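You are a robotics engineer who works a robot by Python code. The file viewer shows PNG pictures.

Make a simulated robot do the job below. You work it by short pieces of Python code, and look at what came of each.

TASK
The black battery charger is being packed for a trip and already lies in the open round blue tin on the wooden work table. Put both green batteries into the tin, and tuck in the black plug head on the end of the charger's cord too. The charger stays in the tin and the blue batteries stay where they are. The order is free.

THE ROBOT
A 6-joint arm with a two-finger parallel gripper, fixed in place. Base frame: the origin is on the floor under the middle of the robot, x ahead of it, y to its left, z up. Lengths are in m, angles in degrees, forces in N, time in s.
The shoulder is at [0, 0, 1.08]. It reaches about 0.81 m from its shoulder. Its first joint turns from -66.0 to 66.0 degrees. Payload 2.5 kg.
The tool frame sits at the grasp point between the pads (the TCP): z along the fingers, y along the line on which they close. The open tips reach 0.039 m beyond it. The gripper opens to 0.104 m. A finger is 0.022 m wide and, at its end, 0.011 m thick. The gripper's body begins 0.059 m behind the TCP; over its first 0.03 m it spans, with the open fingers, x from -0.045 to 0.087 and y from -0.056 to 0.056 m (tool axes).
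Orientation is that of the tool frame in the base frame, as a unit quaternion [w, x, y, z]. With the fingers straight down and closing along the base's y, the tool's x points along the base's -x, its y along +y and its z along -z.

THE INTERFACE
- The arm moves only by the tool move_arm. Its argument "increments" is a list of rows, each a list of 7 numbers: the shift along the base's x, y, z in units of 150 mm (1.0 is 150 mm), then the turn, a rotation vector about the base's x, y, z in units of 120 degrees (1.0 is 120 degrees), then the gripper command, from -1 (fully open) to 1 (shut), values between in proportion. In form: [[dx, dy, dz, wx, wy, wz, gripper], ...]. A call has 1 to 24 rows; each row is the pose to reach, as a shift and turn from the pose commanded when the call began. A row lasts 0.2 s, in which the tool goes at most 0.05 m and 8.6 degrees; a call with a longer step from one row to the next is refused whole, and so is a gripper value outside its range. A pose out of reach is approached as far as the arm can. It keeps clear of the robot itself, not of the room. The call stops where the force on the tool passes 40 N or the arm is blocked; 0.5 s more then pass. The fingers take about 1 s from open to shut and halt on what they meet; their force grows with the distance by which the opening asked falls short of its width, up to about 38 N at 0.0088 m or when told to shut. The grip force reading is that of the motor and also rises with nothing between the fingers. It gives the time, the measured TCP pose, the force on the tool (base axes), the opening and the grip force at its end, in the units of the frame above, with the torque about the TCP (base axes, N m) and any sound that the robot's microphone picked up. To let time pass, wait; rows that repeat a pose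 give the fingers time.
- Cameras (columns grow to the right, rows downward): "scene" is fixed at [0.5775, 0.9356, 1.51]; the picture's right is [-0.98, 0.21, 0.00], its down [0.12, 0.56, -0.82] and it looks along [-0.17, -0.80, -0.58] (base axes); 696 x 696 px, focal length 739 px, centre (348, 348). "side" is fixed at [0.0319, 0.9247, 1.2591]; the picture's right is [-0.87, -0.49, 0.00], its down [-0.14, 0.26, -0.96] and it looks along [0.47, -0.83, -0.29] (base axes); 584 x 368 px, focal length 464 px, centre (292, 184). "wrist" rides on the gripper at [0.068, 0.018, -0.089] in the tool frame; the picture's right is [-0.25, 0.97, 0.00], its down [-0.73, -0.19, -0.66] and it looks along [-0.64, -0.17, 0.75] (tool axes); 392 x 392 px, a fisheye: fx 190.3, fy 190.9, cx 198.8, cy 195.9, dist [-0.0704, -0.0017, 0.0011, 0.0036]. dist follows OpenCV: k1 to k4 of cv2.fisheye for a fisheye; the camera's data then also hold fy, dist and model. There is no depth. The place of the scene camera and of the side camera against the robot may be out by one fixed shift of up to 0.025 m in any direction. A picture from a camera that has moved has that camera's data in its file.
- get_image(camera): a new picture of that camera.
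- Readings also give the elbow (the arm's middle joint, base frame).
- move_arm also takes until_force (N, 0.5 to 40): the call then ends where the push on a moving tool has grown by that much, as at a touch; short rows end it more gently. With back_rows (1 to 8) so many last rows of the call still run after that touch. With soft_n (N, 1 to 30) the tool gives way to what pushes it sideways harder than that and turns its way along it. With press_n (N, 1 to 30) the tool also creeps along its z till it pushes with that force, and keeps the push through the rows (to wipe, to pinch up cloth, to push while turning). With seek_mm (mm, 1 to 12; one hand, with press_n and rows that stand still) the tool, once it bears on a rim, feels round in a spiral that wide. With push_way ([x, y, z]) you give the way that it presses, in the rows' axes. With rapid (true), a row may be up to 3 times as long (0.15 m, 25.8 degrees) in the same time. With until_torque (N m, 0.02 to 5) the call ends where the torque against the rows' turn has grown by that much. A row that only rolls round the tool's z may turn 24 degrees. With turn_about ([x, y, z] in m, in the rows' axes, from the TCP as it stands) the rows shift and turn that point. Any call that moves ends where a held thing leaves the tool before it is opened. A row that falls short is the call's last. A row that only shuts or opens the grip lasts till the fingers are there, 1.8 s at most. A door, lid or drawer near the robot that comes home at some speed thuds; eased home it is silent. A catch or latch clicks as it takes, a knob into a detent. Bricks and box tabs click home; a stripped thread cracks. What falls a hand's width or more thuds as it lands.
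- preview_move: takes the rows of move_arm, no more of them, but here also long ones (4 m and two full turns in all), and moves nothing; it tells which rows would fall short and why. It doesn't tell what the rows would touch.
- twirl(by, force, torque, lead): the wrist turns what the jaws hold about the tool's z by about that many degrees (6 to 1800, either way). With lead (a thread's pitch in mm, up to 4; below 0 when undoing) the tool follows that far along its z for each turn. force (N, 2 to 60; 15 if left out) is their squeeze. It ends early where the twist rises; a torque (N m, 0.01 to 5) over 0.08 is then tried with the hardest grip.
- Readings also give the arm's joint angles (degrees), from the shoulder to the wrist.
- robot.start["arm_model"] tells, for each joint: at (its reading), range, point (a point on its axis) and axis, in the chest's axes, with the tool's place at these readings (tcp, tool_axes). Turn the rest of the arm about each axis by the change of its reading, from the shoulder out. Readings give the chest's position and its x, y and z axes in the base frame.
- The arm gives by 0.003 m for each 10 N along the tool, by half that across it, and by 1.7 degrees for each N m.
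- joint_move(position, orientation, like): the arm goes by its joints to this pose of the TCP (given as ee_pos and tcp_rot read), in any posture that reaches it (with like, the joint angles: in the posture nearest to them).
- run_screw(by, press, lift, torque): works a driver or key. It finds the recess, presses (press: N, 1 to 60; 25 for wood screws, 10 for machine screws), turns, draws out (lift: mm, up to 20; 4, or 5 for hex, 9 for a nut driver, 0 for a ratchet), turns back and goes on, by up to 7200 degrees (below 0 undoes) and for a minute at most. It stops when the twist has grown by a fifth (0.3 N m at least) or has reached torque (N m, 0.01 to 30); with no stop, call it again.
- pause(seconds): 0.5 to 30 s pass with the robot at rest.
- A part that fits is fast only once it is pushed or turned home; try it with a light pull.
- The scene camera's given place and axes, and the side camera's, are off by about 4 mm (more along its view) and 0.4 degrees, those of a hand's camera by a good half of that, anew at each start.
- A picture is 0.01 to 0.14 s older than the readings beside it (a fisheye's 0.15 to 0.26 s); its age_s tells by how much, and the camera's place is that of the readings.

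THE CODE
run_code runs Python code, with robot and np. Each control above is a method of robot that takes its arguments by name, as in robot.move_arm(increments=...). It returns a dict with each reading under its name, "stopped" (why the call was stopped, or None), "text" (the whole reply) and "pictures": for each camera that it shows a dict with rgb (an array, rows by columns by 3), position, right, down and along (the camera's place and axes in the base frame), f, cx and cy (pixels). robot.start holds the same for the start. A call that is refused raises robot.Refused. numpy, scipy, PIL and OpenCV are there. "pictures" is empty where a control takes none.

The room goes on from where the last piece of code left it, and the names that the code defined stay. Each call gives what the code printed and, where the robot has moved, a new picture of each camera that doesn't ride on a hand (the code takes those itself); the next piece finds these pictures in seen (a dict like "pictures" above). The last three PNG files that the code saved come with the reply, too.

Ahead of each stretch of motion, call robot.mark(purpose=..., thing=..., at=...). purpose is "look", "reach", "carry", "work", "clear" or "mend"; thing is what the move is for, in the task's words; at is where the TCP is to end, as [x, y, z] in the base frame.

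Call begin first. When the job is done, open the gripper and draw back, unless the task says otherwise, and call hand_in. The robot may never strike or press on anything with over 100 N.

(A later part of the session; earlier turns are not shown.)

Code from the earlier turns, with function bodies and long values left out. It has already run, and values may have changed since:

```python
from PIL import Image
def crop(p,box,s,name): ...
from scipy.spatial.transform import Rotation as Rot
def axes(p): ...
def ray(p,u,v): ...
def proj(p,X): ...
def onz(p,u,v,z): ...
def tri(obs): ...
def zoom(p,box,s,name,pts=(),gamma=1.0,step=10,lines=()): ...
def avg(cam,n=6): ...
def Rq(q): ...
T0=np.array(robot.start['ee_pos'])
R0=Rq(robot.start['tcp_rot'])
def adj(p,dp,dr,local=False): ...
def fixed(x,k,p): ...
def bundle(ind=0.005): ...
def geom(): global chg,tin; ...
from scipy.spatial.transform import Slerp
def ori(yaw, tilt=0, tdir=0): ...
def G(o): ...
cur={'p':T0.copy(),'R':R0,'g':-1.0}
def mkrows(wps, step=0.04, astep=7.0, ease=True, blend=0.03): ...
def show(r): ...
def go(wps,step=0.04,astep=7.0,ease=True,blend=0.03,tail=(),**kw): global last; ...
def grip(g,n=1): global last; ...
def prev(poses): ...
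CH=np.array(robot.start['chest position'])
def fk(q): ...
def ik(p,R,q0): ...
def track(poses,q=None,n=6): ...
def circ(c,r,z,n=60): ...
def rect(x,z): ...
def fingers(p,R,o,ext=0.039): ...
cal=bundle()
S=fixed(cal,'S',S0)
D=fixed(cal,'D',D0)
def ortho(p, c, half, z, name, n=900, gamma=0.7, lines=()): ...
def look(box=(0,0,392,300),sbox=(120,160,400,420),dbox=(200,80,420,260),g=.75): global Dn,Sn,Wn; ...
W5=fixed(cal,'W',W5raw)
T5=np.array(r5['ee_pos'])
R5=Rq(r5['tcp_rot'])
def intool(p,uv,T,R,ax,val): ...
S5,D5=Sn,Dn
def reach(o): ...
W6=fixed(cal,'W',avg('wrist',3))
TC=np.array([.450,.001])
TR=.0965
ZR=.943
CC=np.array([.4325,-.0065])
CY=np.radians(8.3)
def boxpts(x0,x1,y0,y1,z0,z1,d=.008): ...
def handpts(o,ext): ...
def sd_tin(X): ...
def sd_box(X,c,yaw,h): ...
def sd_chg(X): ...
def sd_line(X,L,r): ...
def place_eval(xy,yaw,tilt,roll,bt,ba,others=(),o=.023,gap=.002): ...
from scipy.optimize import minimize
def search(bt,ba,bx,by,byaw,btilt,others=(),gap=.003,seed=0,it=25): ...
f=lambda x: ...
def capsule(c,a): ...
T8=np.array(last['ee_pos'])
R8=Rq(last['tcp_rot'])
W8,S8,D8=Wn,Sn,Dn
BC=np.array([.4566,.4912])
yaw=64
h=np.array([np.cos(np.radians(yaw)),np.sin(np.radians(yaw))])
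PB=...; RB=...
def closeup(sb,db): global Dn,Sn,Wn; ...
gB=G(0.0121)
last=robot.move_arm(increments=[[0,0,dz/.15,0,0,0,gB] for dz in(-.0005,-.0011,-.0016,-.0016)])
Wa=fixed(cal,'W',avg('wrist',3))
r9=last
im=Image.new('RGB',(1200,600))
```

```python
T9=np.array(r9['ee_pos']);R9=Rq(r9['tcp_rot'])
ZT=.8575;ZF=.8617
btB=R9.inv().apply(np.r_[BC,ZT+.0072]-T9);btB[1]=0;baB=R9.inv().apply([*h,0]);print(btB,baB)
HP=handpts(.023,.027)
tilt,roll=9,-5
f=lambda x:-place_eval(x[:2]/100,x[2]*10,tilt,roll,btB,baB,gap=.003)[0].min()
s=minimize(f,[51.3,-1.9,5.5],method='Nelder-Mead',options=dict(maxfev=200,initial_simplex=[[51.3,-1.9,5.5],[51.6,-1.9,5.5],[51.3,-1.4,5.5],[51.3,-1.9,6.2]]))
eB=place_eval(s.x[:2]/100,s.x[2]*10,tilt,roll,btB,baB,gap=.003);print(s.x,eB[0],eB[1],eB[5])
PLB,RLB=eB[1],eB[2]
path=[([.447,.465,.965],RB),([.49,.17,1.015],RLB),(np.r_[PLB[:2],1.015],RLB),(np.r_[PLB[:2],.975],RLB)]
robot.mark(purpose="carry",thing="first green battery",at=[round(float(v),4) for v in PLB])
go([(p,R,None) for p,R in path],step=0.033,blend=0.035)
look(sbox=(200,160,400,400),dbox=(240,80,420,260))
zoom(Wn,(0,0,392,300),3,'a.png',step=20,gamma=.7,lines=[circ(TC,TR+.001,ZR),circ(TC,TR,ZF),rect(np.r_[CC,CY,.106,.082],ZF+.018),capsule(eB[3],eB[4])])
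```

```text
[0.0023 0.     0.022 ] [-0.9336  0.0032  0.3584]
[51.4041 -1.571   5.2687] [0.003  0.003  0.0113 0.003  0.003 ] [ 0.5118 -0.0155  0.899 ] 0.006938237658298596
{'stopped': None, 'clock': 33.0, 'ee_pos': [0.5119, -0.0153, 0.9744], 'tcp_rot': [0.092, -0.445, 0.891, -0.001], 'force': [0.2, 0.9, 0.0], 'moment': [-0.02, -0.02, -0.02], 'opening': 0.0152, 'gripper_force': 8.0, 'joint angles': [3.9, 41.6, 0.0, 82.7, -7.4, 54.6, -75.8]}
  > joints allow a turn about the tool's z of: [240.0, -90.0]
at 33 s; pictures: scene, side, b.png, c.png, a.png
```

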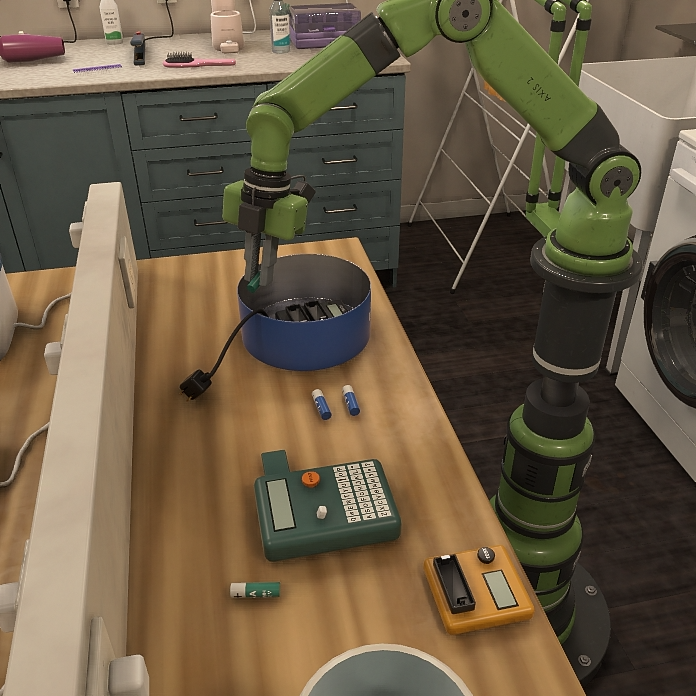

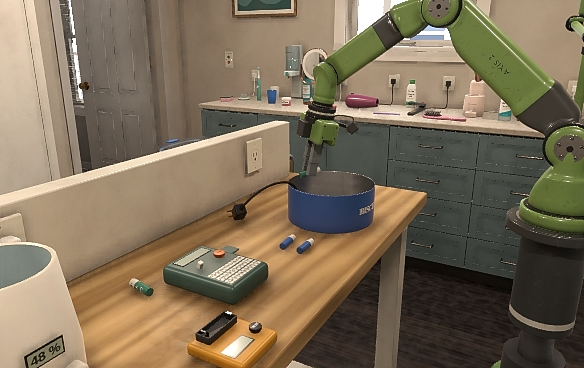

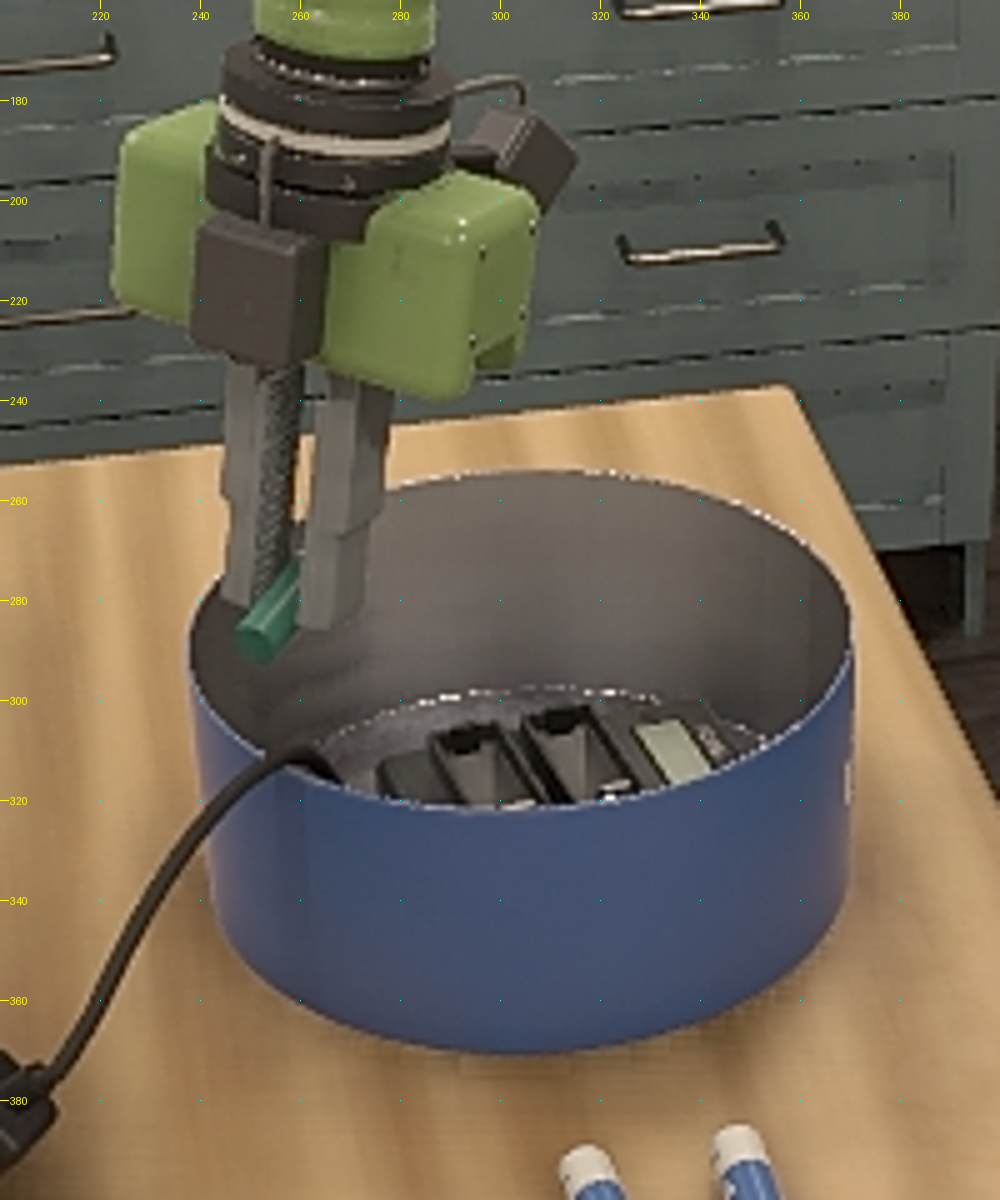

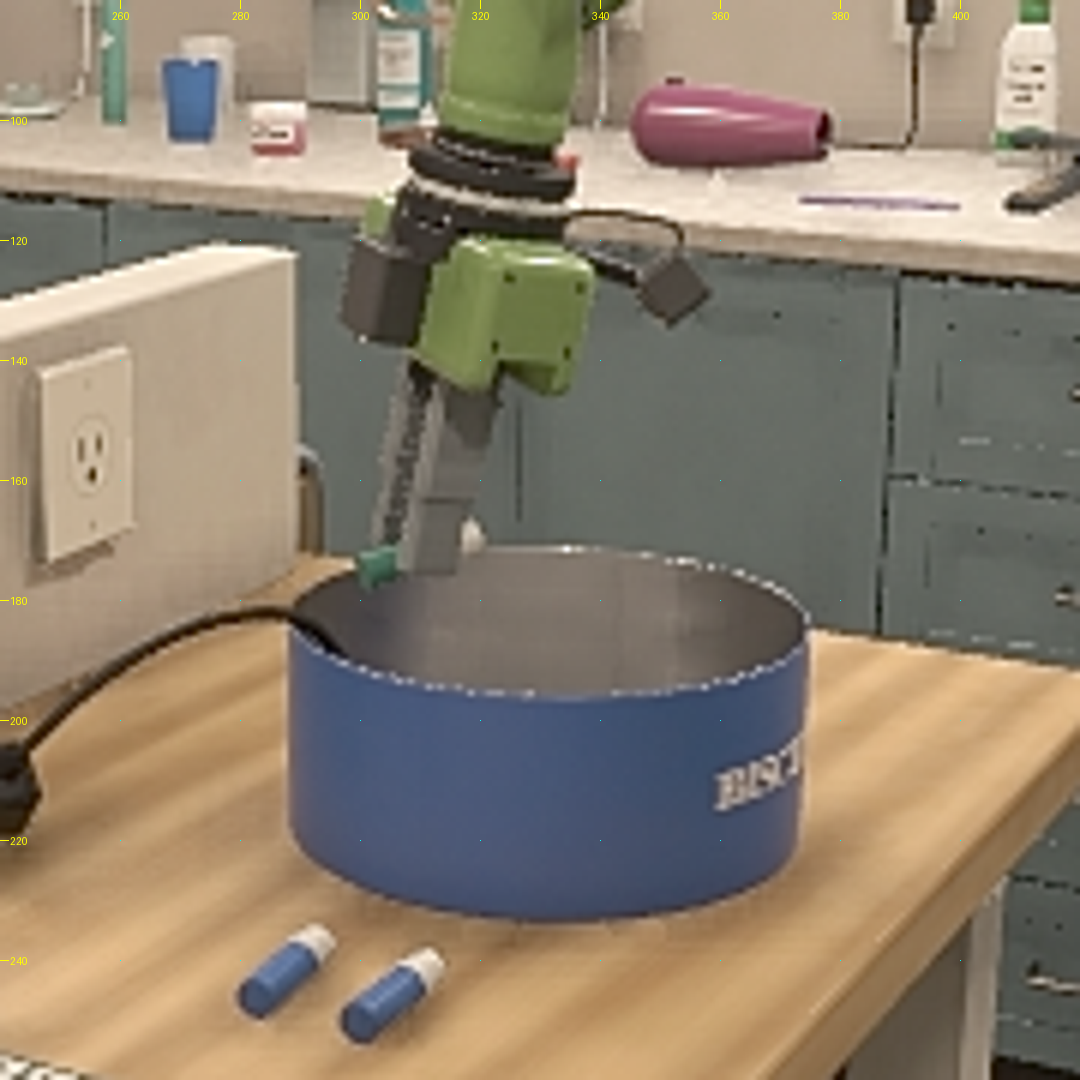

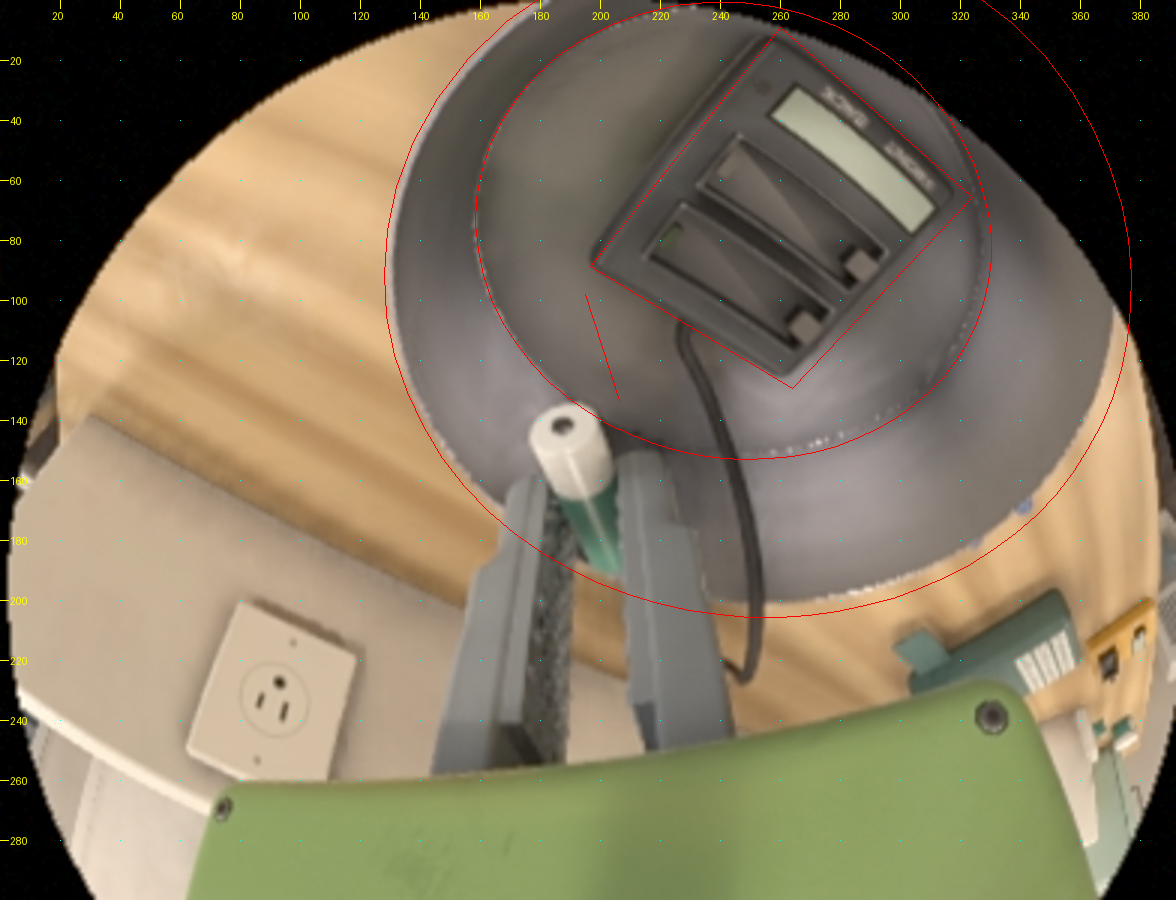

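```python
robot.mark(purpose="carry",thing="first green battery",at=[round(float(v),4) for v in PLB])
go([(PLB+[0,0,.009],RLB,None)],step=0.018)
if not last['stopped'] and np.linalg.norm(last['force'])<4:
    go([(PLB-[0,0,.002],RLB,None)],step=0.004,ease=False,until_force=3)
robot.mark(purpose="clear",thing="first green battery",at=[round(float(PLB[0]),4),round(float(PLB[1]),4),1.0])
if last['ee_pos'][2]<.905: grip(G(.0225))
look(sbox=(200,160,400,400),dbox=(240,80,420,260),g=.6)
def boxlines(T,R,x0,x1,y0,y1,z0,z1):
    c=lambda x,y,z:np.array(T)+R.apply([x,y,z])
    L=[[c(x0,y0,z),c(x1,y0,z),c(x1,y1,z),c(x0,y1,z),c(x0,y0,z)] for z in(z0,z1)]
    return L+[[c(x,y,z0),c(x,y,z1)] for x in(x0,x1) for y in(y0,y1)]
zoom(S,(510,10,696,140),6,'b.png',lines=boxlines(T0,R0,-.024,.024,-.054,.054,-.11,-.059)+boxlines(T0,R0,.058,.092,.003,.037,-.113,-.081))
zoom(D5,(160,170,290,310),8,'c.png',lines=boxlines(T5,R5,-.024,.024,-.054,.054,-.11,-.059)+boxlines(T5,R5,.058,.092,.003,.037,-.113,-.081)+boxlines([0,0,0],Rot.identity(),.416,.565,.322,.418,.8575,.8915))
```

```text
{'stopped': None, 'clock': 34.4, 'ee_pos': [0.5115, -0.016, 0.9084], 'tcp_rot': [0.092, -0.444, 0.891, -0.002], 'force': [-0.3, -0.1, -0.1], 'moment': [-0.03, 0.02, 0.0], 'opening': 0.0152, 'gripper_force': 7.3, 'joint angles': [3.8, 48.0, 0.0, 85.8, -2.7, 43.2, -74.4]}
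  > joints allow a turn about the tool's z of: [240.0, -90.0]
{'stopped': None, 'clock': 35.4, 'ee_pos': [0.511, -0.0147, 0.8971], 'tcp_rot': [0.092, -0.446, 0.89, -0.002], 'force': [0.3, 0.6, -0.3], 'moment': [-0.02, 0.01, -0.02], 'opening': 0.0152, 'gripper_force': 7.7, 'joint angles': [3.8, 49.3, 0.0, 85.9, -2.1, 41.7, -74.3]}
  > joints allow a turn about the tool's z of: [240.0, -90.0]
{'stopped': None, 'clock': 36.0, 'ee_pos': [0.5111, -0.0147, 0.8971], 'tcp_rot': [0.092, -0.446, 0.89, -0.002], 'force': [-0.3, -0.9, 0.1], 'moment': [-0.07, 0.0, -0.02], 'opening': 0.022, 'gripper_force': 0.2, 'joint angles': [3.8, 49.3, 0.0, 85.9, -2.1, 41.7, -74.3]}
  > mean force: [0.16, 0.0, -0.04]
  > joints allow a turn about the tool's z of: [240.0, -90.0]
at 36 s; pictures: scene, side, a.png, b.png, c.png
```

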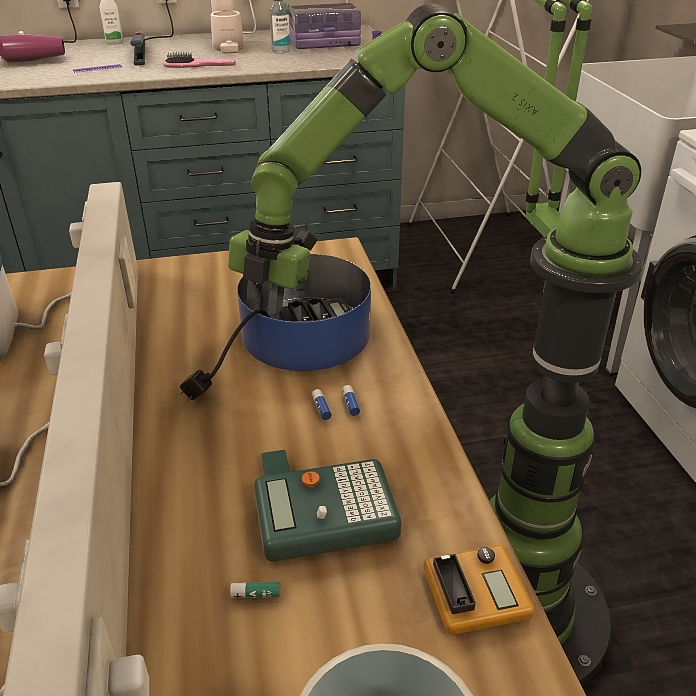

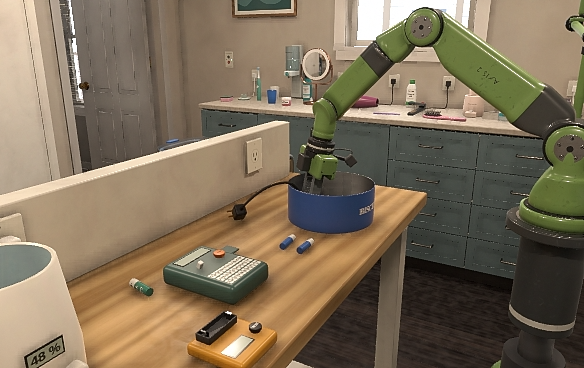

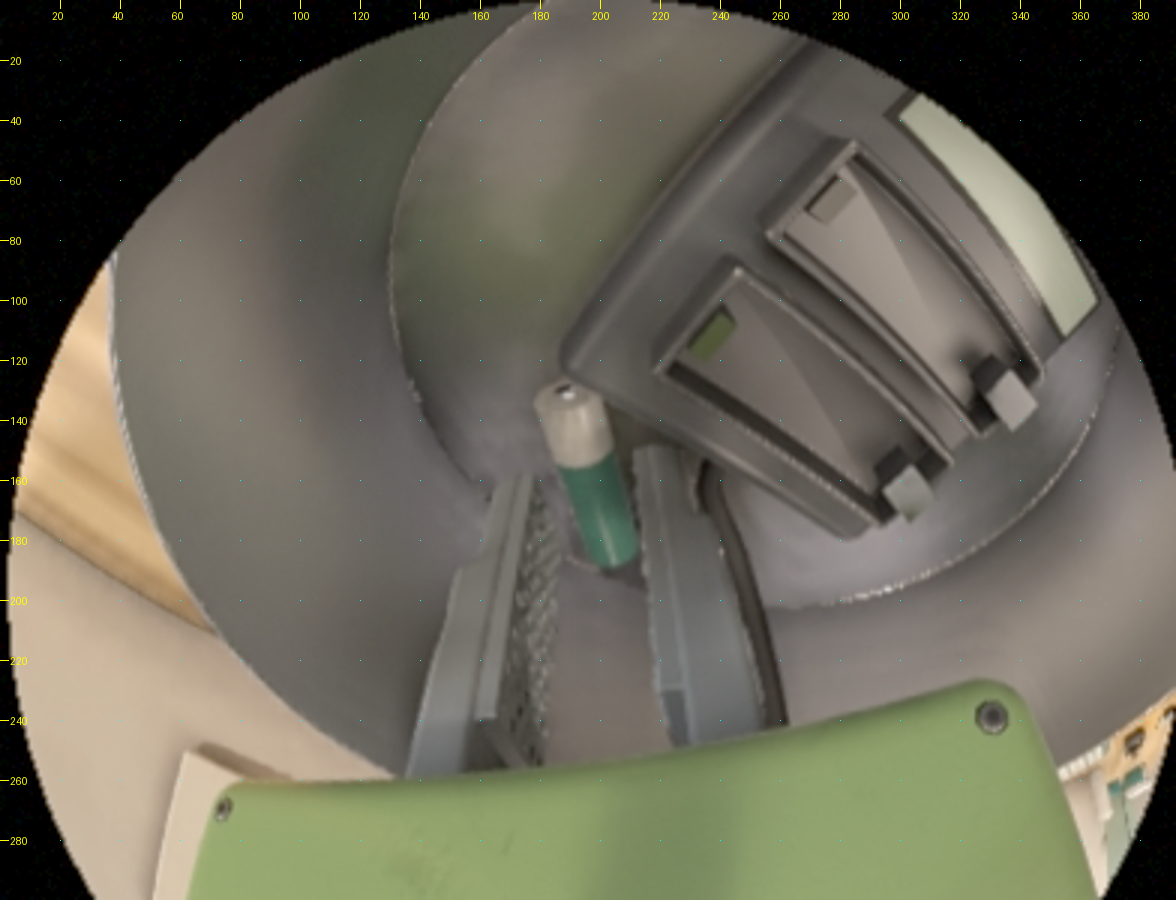

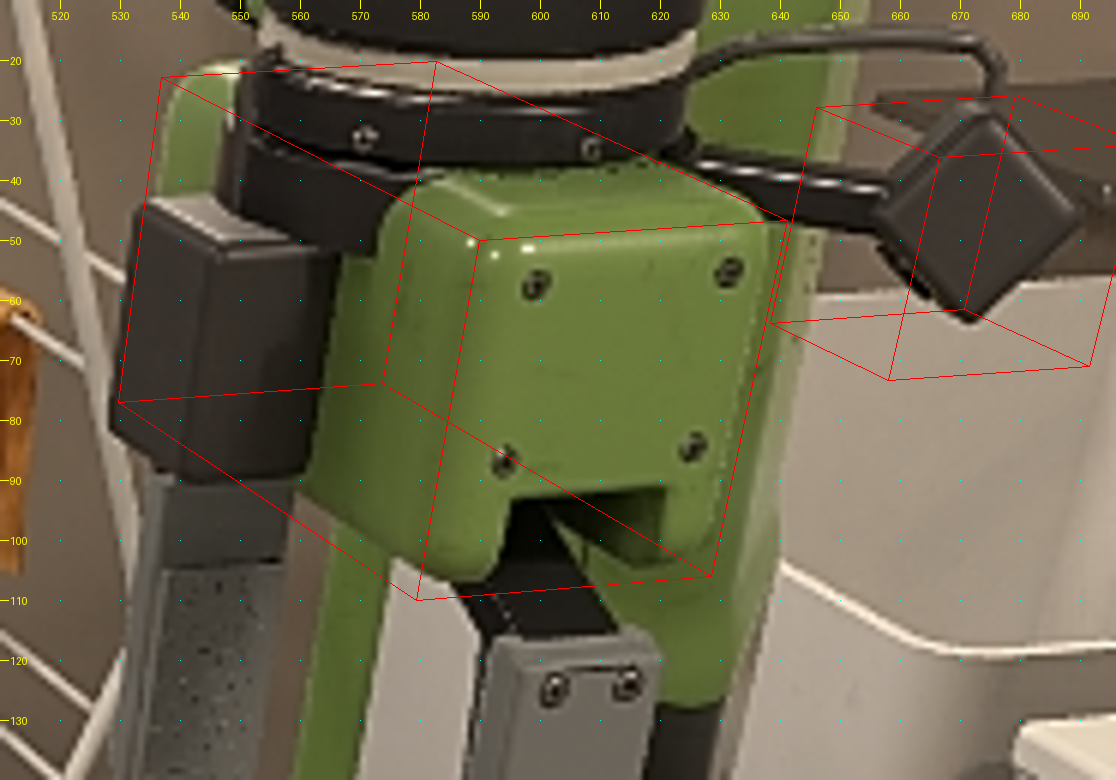

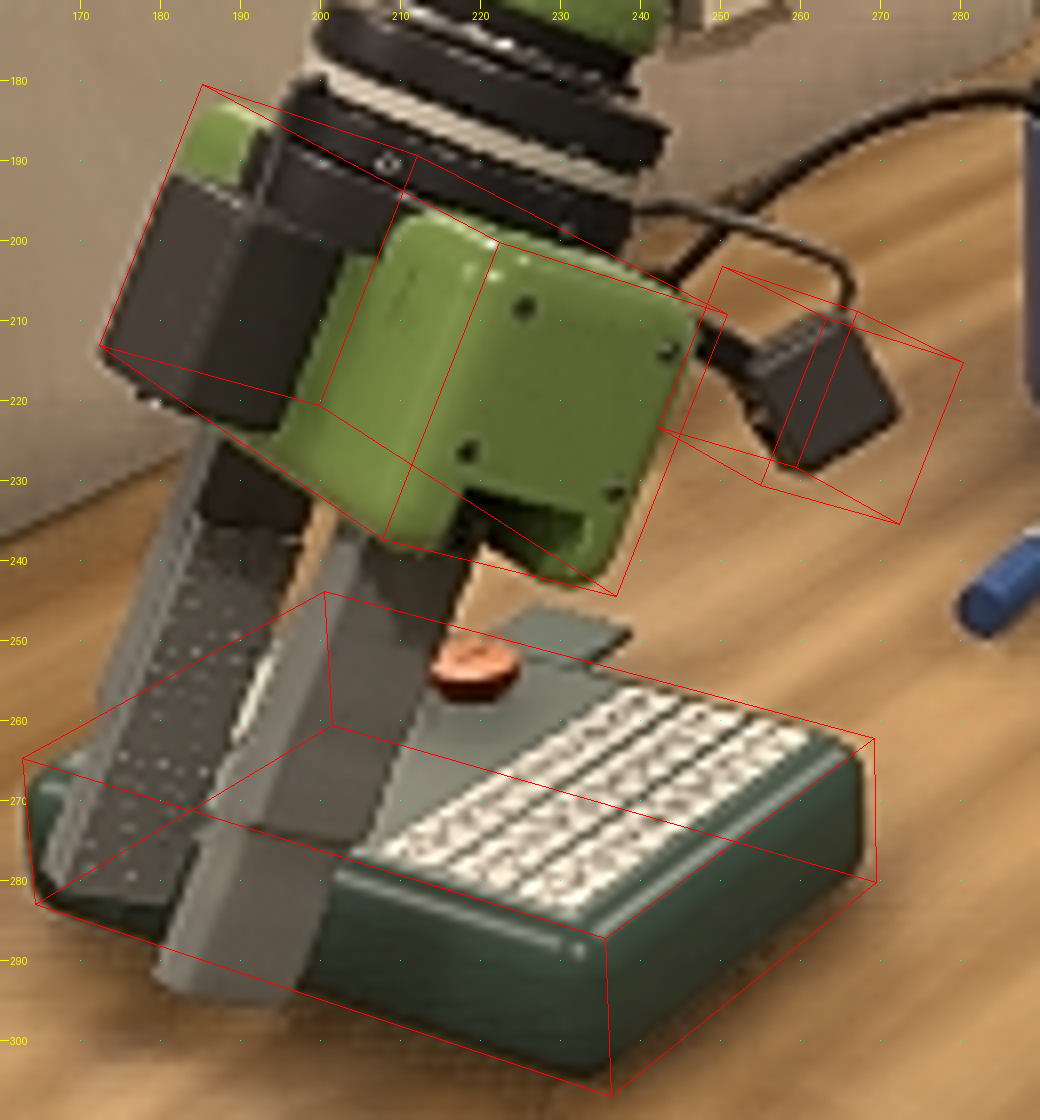

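```python
Rt=ori(12,45,12)
for w in(.595,.597,.599,.600,.601,.602):
    wc=CH+w*np.array([.42,.418,-.05])/np.linalg.norm([.42,.418,-.05]);p=wc+.2085*Rt.apply([0,0,1])
    print(w,p,end=' ');prev([(np.r_[PLB[:2],1.0],RLB),([.5,.40,.99],Rt),(p+[-.02,0,.04],Rt),(p,Rt)])
print('white',tri([(S,322,509),(D,200.3,262.3),(W5,62.5,128.5)]))
print('lm top',tri([(S,347.8,523),(D,207,278),(W5,97,102.3)]),tri([(S,391.5,515.3),(D,231.7,284),(W5,144.7,52.5)]))
print('lm side',[onz(W5,*uv,.887) for uv in((150,61),(120,87),(95,116),(72,150))])
CA=np.array([[-.25,.97,0],[-.73,-.19,-.66],[-.64,-.17,.75]])
def handpts(o,ext):
    L=[]
    for s in(-1,1):
        L+=[boxpts(-.011,.011,s*o/2,s*(o/2+.012),ext-.03,ext,.004),boxpts(-.012,.012,s*o/2,s*(o/2+.015),-.059,ext-.03,.005)]
    L+=[boxpts(-.023,.023,-.055,.055,-.11,-.059,.006),boxpts(-.045,-.024,-.017,.017,-.11,-.062),boxpts(-.012,.012,-.012,.012,-.002,.022)@CA+[.068,.018,-.089],boxpts(.024,.06,0,.022,-.113,-.095)]
    return np.vstack(L)
AC=np.array([.5815,.4538]);AY=-11.6;ah=np.array([np.cos(np.radians(AY)),np.sin(np.radians(AY))])
def graspA(s,psi,th,o=None,dl=0):
    al=np.radians(psi-AY);t=np.radians(th)
    need=2*(.0072/np.cos(al)+.010*np.tan(al))
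    if o is None:o=need+.006
    R=ori(psi,th,psi);e=reach(o)
    gp=np.r_[AC+s*ah,ZT+.0072]
    p=gp-R.apply([.011-.0072*np.sin(t),-dl,e-.0072*np.cos(t)])
    p2=gp-R.apply([.011-.0072*np.sin(t),-dl,.0255-.0072*np.cos(t)]);p2[:2]=p[:2]
    out=[]
    for pp,H in((p,handpts(o,e)),(p2,handpts(.015,.0255))):
        H=pp+R.apply(H)
        out.append([sd_box(H,[.4905,.37,.8745],0,[.0745,.0475,.017]).min(),sd_box(H,[.5,.3985,.897],0,[.005,.005,.007]).min(),H[H[:,0]<.48,2].min()-ZT])
    return np.min(out,0),np.linalg.norm(p2-.2085*R.apply([0,0,1])-CH),o,p,p2,R
for s in(-.004,-.012):
  for th in(42,45,48,51):
    for psi in(0,5,10,15,20):
        g=graspA(s,psi,th)
        if .588<g[1]<.602: print(s,th,psi,g[0],round(g[1],4),round(g[2],4))
```

```text
0.595 [0.5647 0.4493 0.8828] every row is in reach
0.597 [0.5662 0.4507 0.8827] every row is in reach
0.599 [0.5676 0.4521 0.8825] every row is in reach
0.6 [0.5683 0.4528 0.8824] every row is in reach
0.601 [0.569  0.4535 0.8823] every row is in reach
0.602 [0.5697 0.4542 0.8823] every row is in reach
white (array([0.5004, 0.3988, 0.9042]), [array([0.1, 0.1]), array([-0.1, -0.2]), array([-0. , -0.4])])
lm top (array([0.4758, 0.4129, 0.8905]), [array([-0.2,  0.9]), array([-0.1, -1. ]), array([ 0.8, -1.6])]) (array([0.4278, 0.4127, 0.8918]), [array([-0.3,  0.2]), array([-0.2, -0.3]), array([ 1. , -1.1])])
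lm side [array([0.4328, 0.4207, 0.887 ]), array([0.4597, 0.4197, 0.887 ]), array([0.4929, 0.4198, 0.887 ]), array([0.545 , 0.4204, 0.887 ])]
-0.004 42 15 [-0.0008  0.0174  0.0304] 0.6007 0.0321
-0.004 42 20 [-0.0019  0.019   0.0304] 0.5946 0.0352
-0.004 45 10 [0.0017 0.0108 0.025 ] 0.6008 0.0294
-0.004 45 15 [-0.0012  0.0126  0.025 ] 0.5931 0.0321
-0.004 48 10 [0.0014 0.006  0.0196] 0.5943 0.0294
-0.004 51 5 [0.005  0.0009 0.0136] 0.5984 0.027
-0.004 51 10 [0.0005 0.0012 0.0136] 0.5885 0.0294
-0.012 42 15 [0.0008 0.0122 0.0304] 0.5962 0.0321
-0.012 42 20 [-0.0016  0.0139  0.0304] 0.59 0.0352
-0.012 45 10 [0.0033 0.0058 0.025 ] 0.5965 0.0294
-0.012 45 15 [0.0001 0.0079 0.025 ] 0.5887 0.0321
-0.012 48 5 [0.0069 0.0011 0.0196] 0.5996 0.027
-0.012 48 10 [0.0027 0.0013 0.0196] 0.5901 0.0294
-0.012 51 5 [ 0.0066 -0.0026  0.0136] 0.5944 0.027
at 36 s; pictures: scene, side
```

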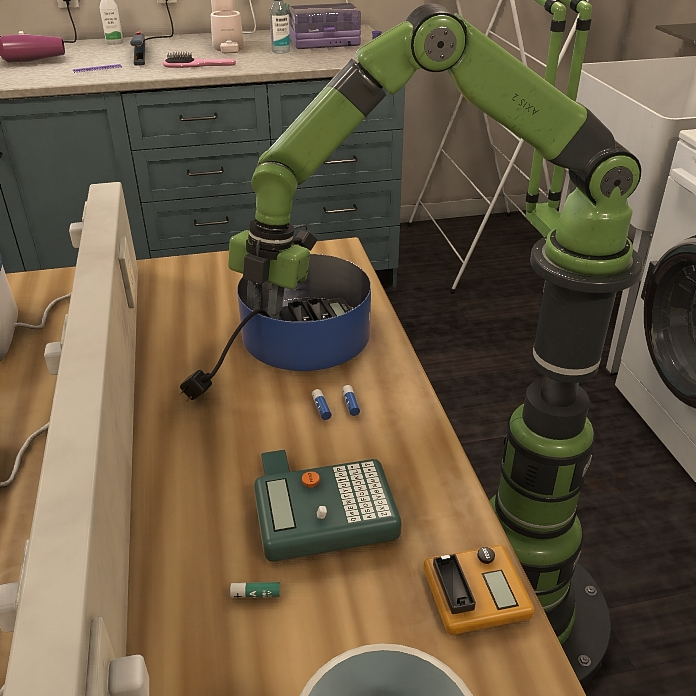

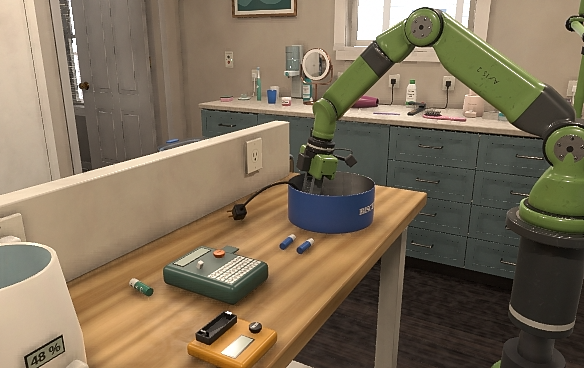

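```python
gA=graspA(-.009,10,45.3,o=.028,dl=.001);print(gA[:5])
PA,RA=gA[3],gA[5]
path=[(np.r_[PLB[:2],1.01],RLB),([.545,.40,.985],RA),(PA+[-.002,-.002,.06],RA),(PA+[0,0,.028],RA)]
q=last['joint angles']
sl=Slerp([0,1],Rot.concatenate([RLB,RA]))
fine=[path[0]]+[(np.array(path[0][0])*(1-u)+np.array(path[1][0])*u,sl(u)) for u in np.linspace(.2,1,5)]+path[2:]+[(PA,RA)]
tr=track(fine,n=3)
for q,e in tr: print(q.round(0),round(e,4))
assert min(abs(q[5]) for q,e in tr)>15 and max(e for q,e in tr)<.001
robot.mark(purpose="reach",thing="second green battery",at=[round(float(v),4) for v in PA])
go([(path[0][0],RLB,None)]+[(p,R,G(.028)) for p,R in path[1:]],step=0.04,blend=0.03)
look(sbox=(200,430,400,630),dbox=(90,190,290,340))
F=fingers(PA,RA,.028,reach(.028))
zoom(Wn,(0,20,392,300),3,'a.png',step=20,lines=F+[capsule(np.r_[AC,ZT+.0072],np.r_[ah,0])]+boxlines([0,0,0],Rot.identity(),.416,.565,.322,.4175,.8575,.8915))
zoom(Sn,(210,480,370,630),7,'b.png',lines=F+fingers(last['ee_pos'],Rq(last['tcp_rot']),last['opening'],reach(last['opening'])))
```

```text
(array([0.0044, 0.0074, 0.0245]), np.float64(0.598148508142053), 0.028, array([0.5607, 0.4545, 0.8849]), array([0.5607, 0.4545, 0.8833]))
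[  4.  39.   0.  80. -11.  61. -77.] 0.0
[ -5.  37.   0.  86.  -4.  48. -58.] 0.0
[-15.  38.   0.  88.  -4.  35. -35.] 0.0
[-25.  41.   0.  85. -16.  26.  -2.] 0.0
[-35.  48.   0.  77. -41.  26.  37.] 0.0
[-43.  58.   0.  59. -57.  37.  59.] 0.0
[-46.  75.   0.  31. -51.  49.  45.] 0.0
[-46.  80.   0.  27. -52.  48.  46.] 0.0
[-46.  84.   0.  25. -53.  46.  48.] 0.0
{'stopped': None, 'clock': 39.9, 'ee_pos': [0.56, 0.4528, 0.9137], 'tcp_rot': [0.384, -0.081, 0.919, 0.035], 'force': [0.4, 0.8, 0.6], 'moment': [0.0, 0.01, -0.01], 'opening': 0.0282, 'gripper_force': 0.0, 'joint angles': [-45.9, 79.3, 0.0, 28.1, -52.1, 46.9, 47.1]}
  > joints allow a turn about the tool's z of: [120.0, -220.0]
at 40 s; pictures: scene, side, c.png, a.png, b.png
```

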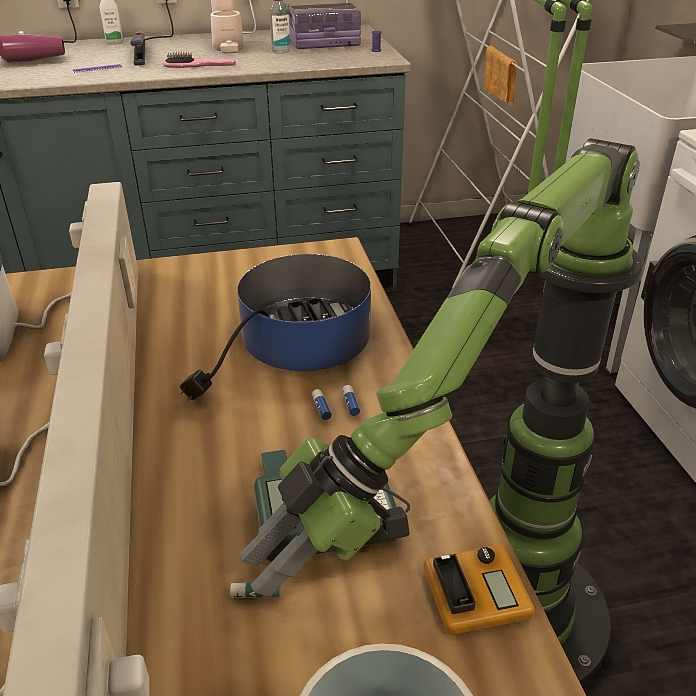

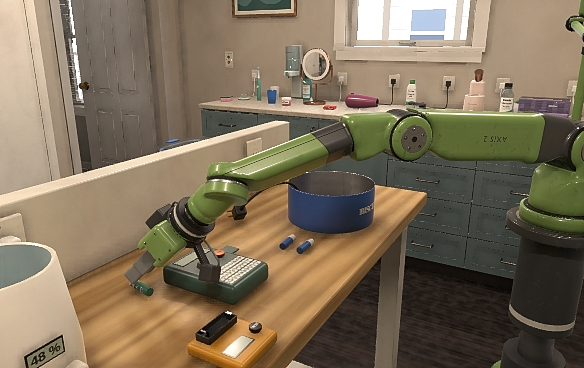

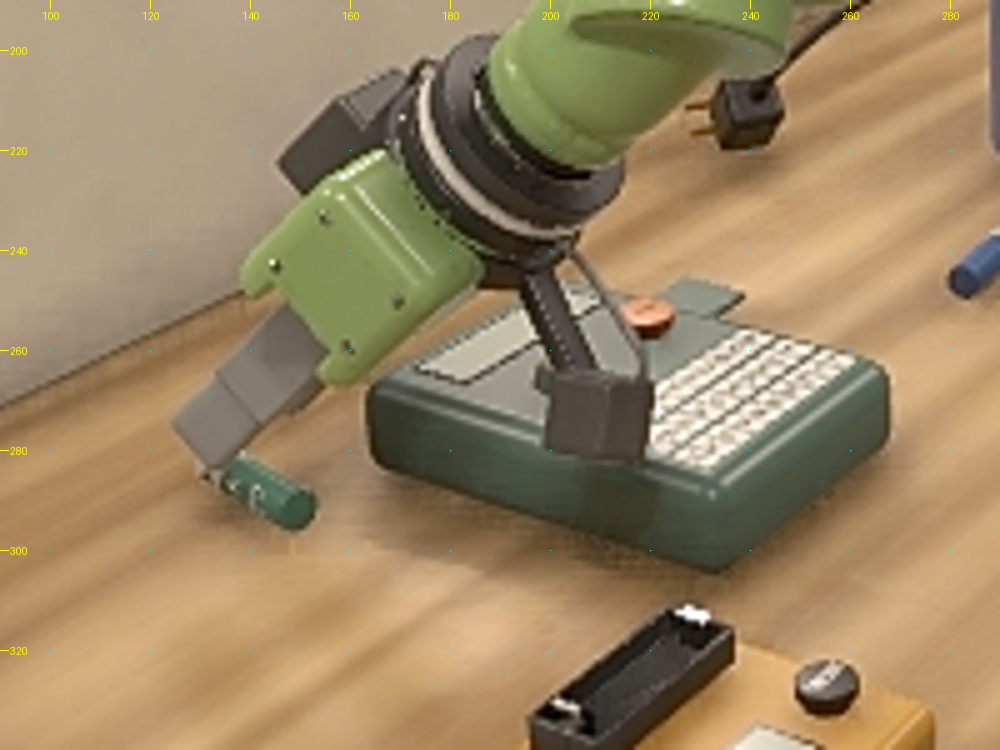

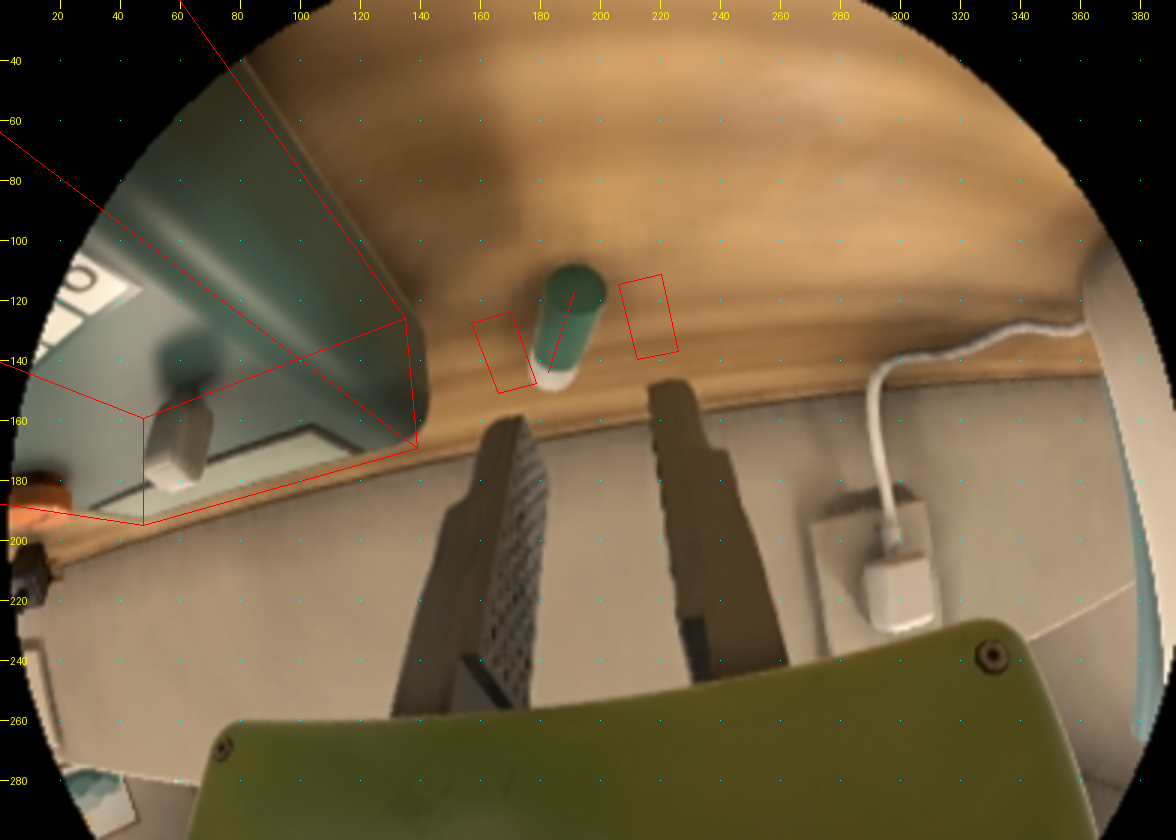

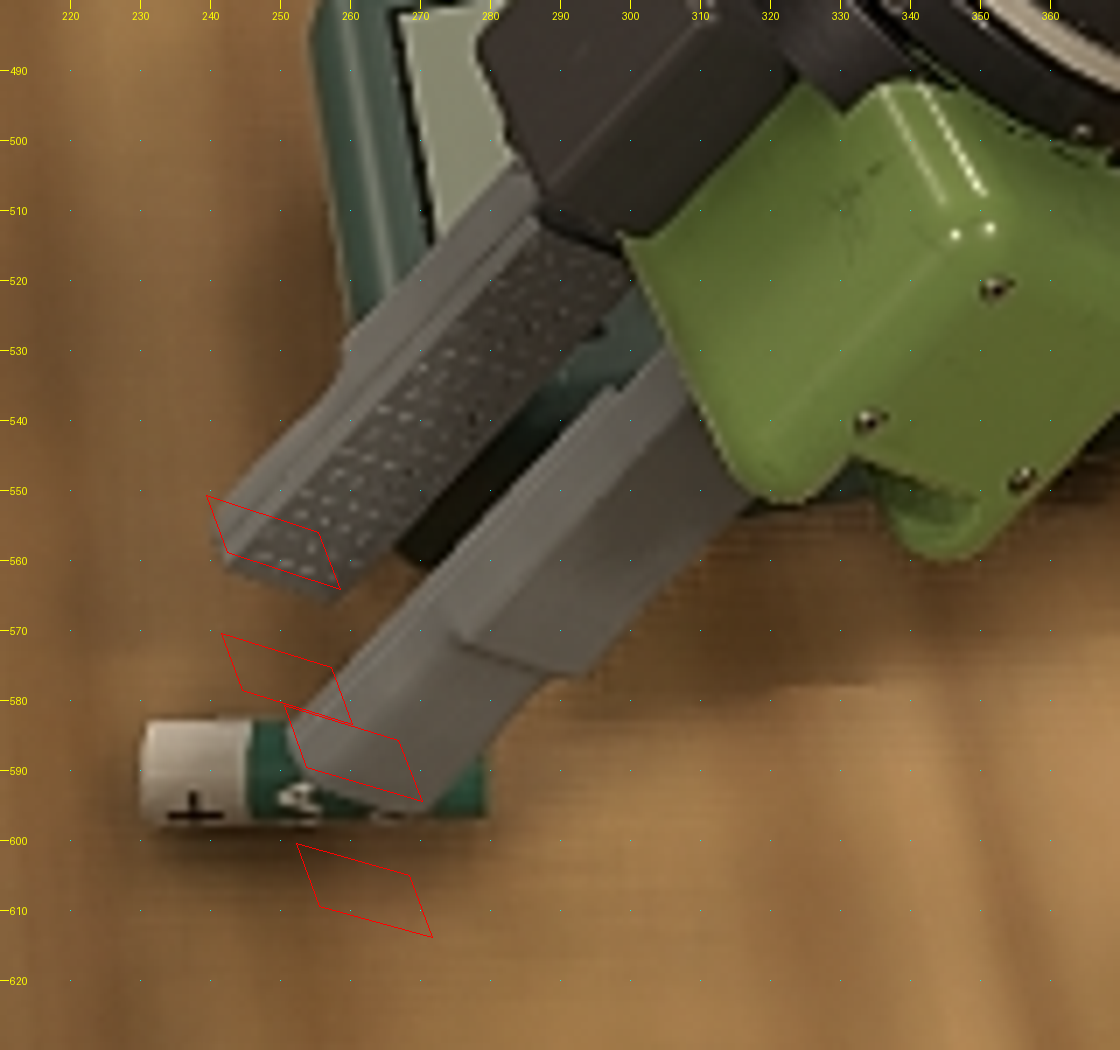

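```python
robot.mark(purpose="reach",thing="second green battery",at=[round(float(v),4) for v in PA])
go([(PA+[0,.0005,.012],RA,None),(PA+[0,.0005,-.003],RA,None)],step=0.004,ease=False,blend=.003,until_force=2.5)
closeup((225,530,335,630),(110,235,220,320))
zoom(Wn,(20,90,280,260),4,'a.png',gamma=.6)
```

```text
{'stopped': "stopped in row 8: the force on the tool changed by as much as was asked; the commanded pose now lies on the row's line, as far along as the tool got", 'clock': 42.3, 'ee_pos': [0.5609, 0.4553, 0.8851], 'tcp_rot': [0.384, -0.081, 0.919, 0.035], 'force': [0.0, 0.0, -0.1], 'moment': [0.01, -0.03, -0.01], 'opening': 0.0282, 'gripper_force': 0.0, 'joint angles': [-45.9, 83.6, 0.0, 24.5, -52.5, 46.3, 48.0]}
  > joints allow a turn about the tool's z of: [120.0, -220.0]
  > stopped in row 8: the force on the tool changed by as much as was asked; the commanded pose now lies on the row's line, as far along as the tool got
at 42 s; pictures: scene, side, b.png, c.png, a.png
```

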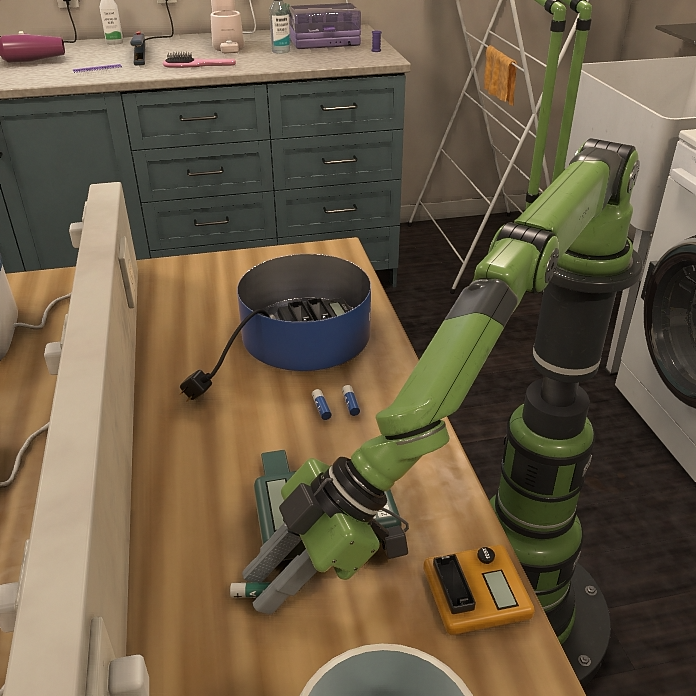

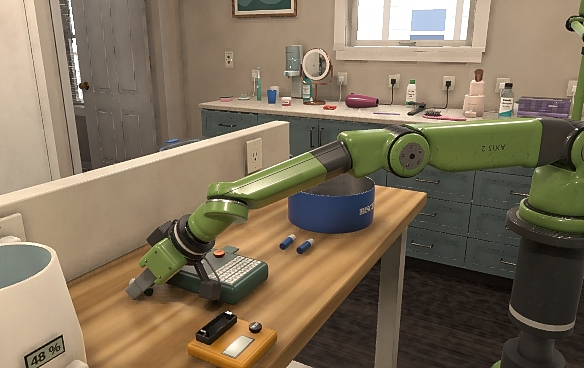

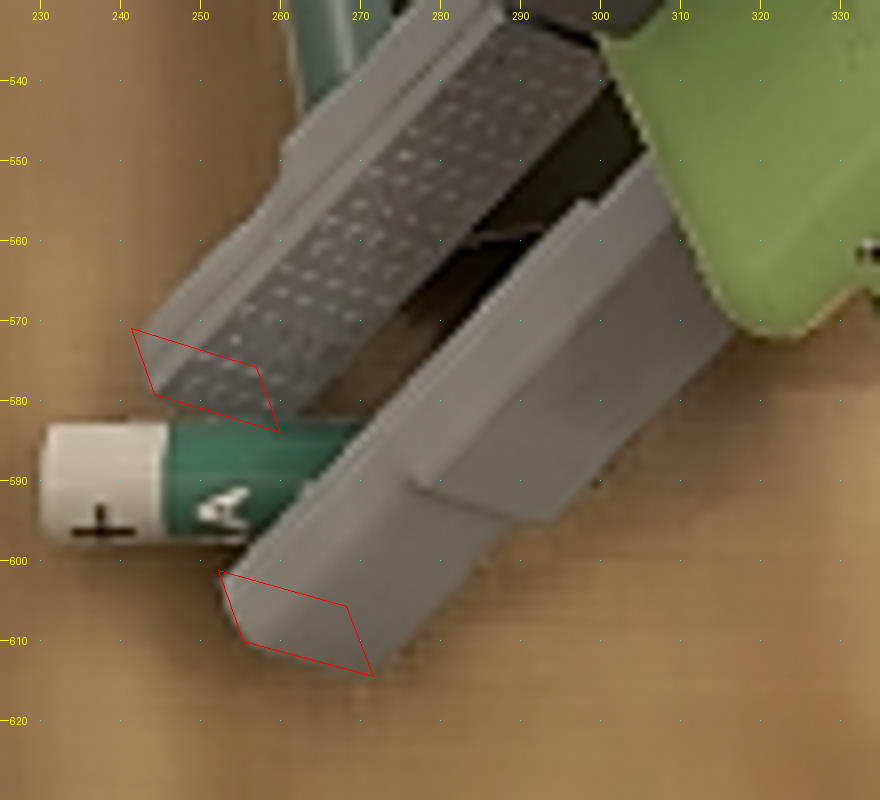

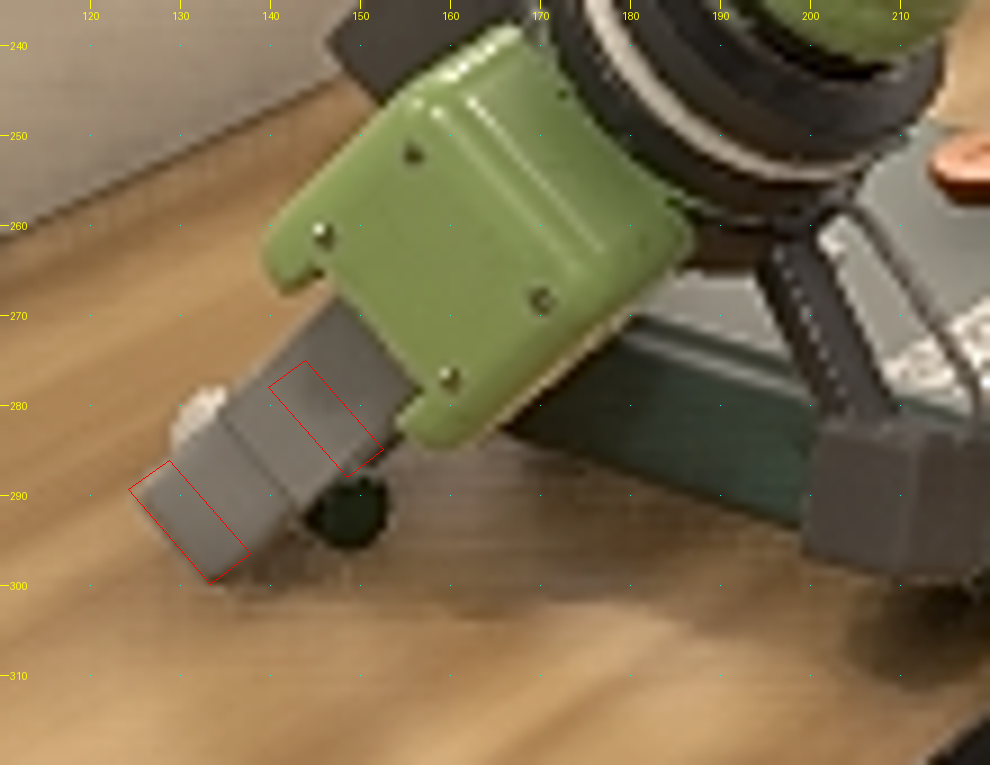

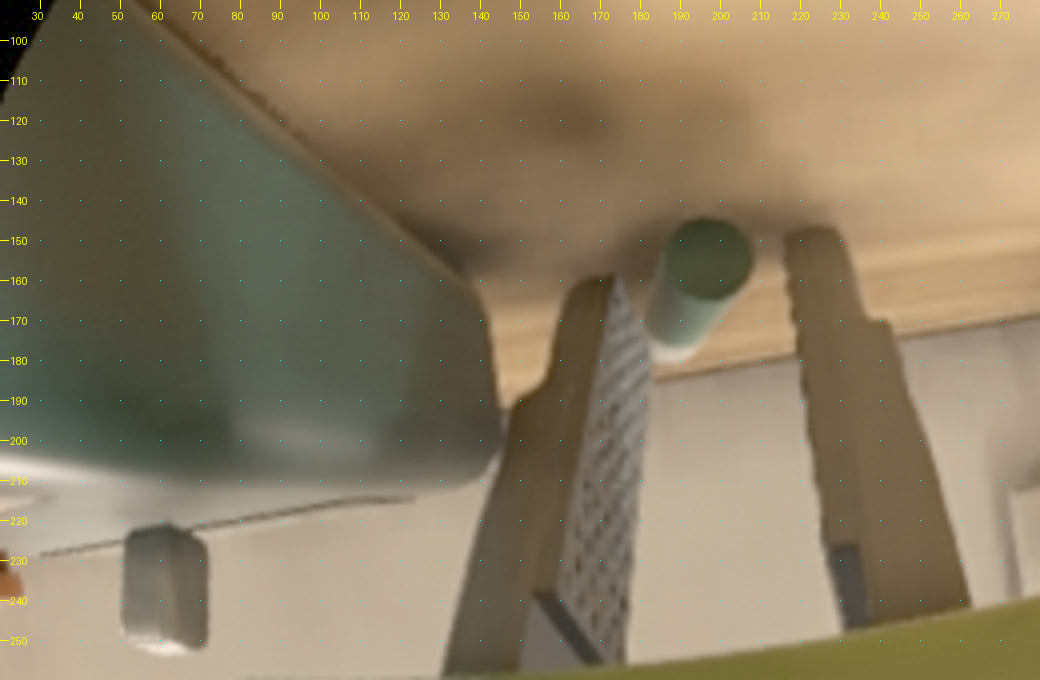

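```python
last=robot.move_arm(increments=[[0,0,dz/.15,0,0,0,gB] for dz in(-.0006,-.0013,-.0019,-.0021)]);show(last)
cur['p']=cur['p']+[0,0,-.0021];cur['g']=gB;r10=last
closeup((225,530,335,630),(110,235,220,320));Wa=Wn
```

```text
{'stopped': None, 'clock': 43.4, 'ee_pos': [0.5609, 0.4554, 0.8849], 'tcp_rot': [0.385, -0.08, 0.919, 0.035], 'force': [0.4, -0.2, 3.6], 'moment': [-0.02, -0.01, -0.01], 'opening': 0.0151, 'gripper_force': 7.5, 'joint angles': [-46.0, 83.5, 0.0, 24.8, -52.8, 46.0, 48.5]}
  > joints allow a turn about the tool's z of: [120.0, -220.0]
at 43 s; pictures: scene, side, a.png, b.png, c.png
```

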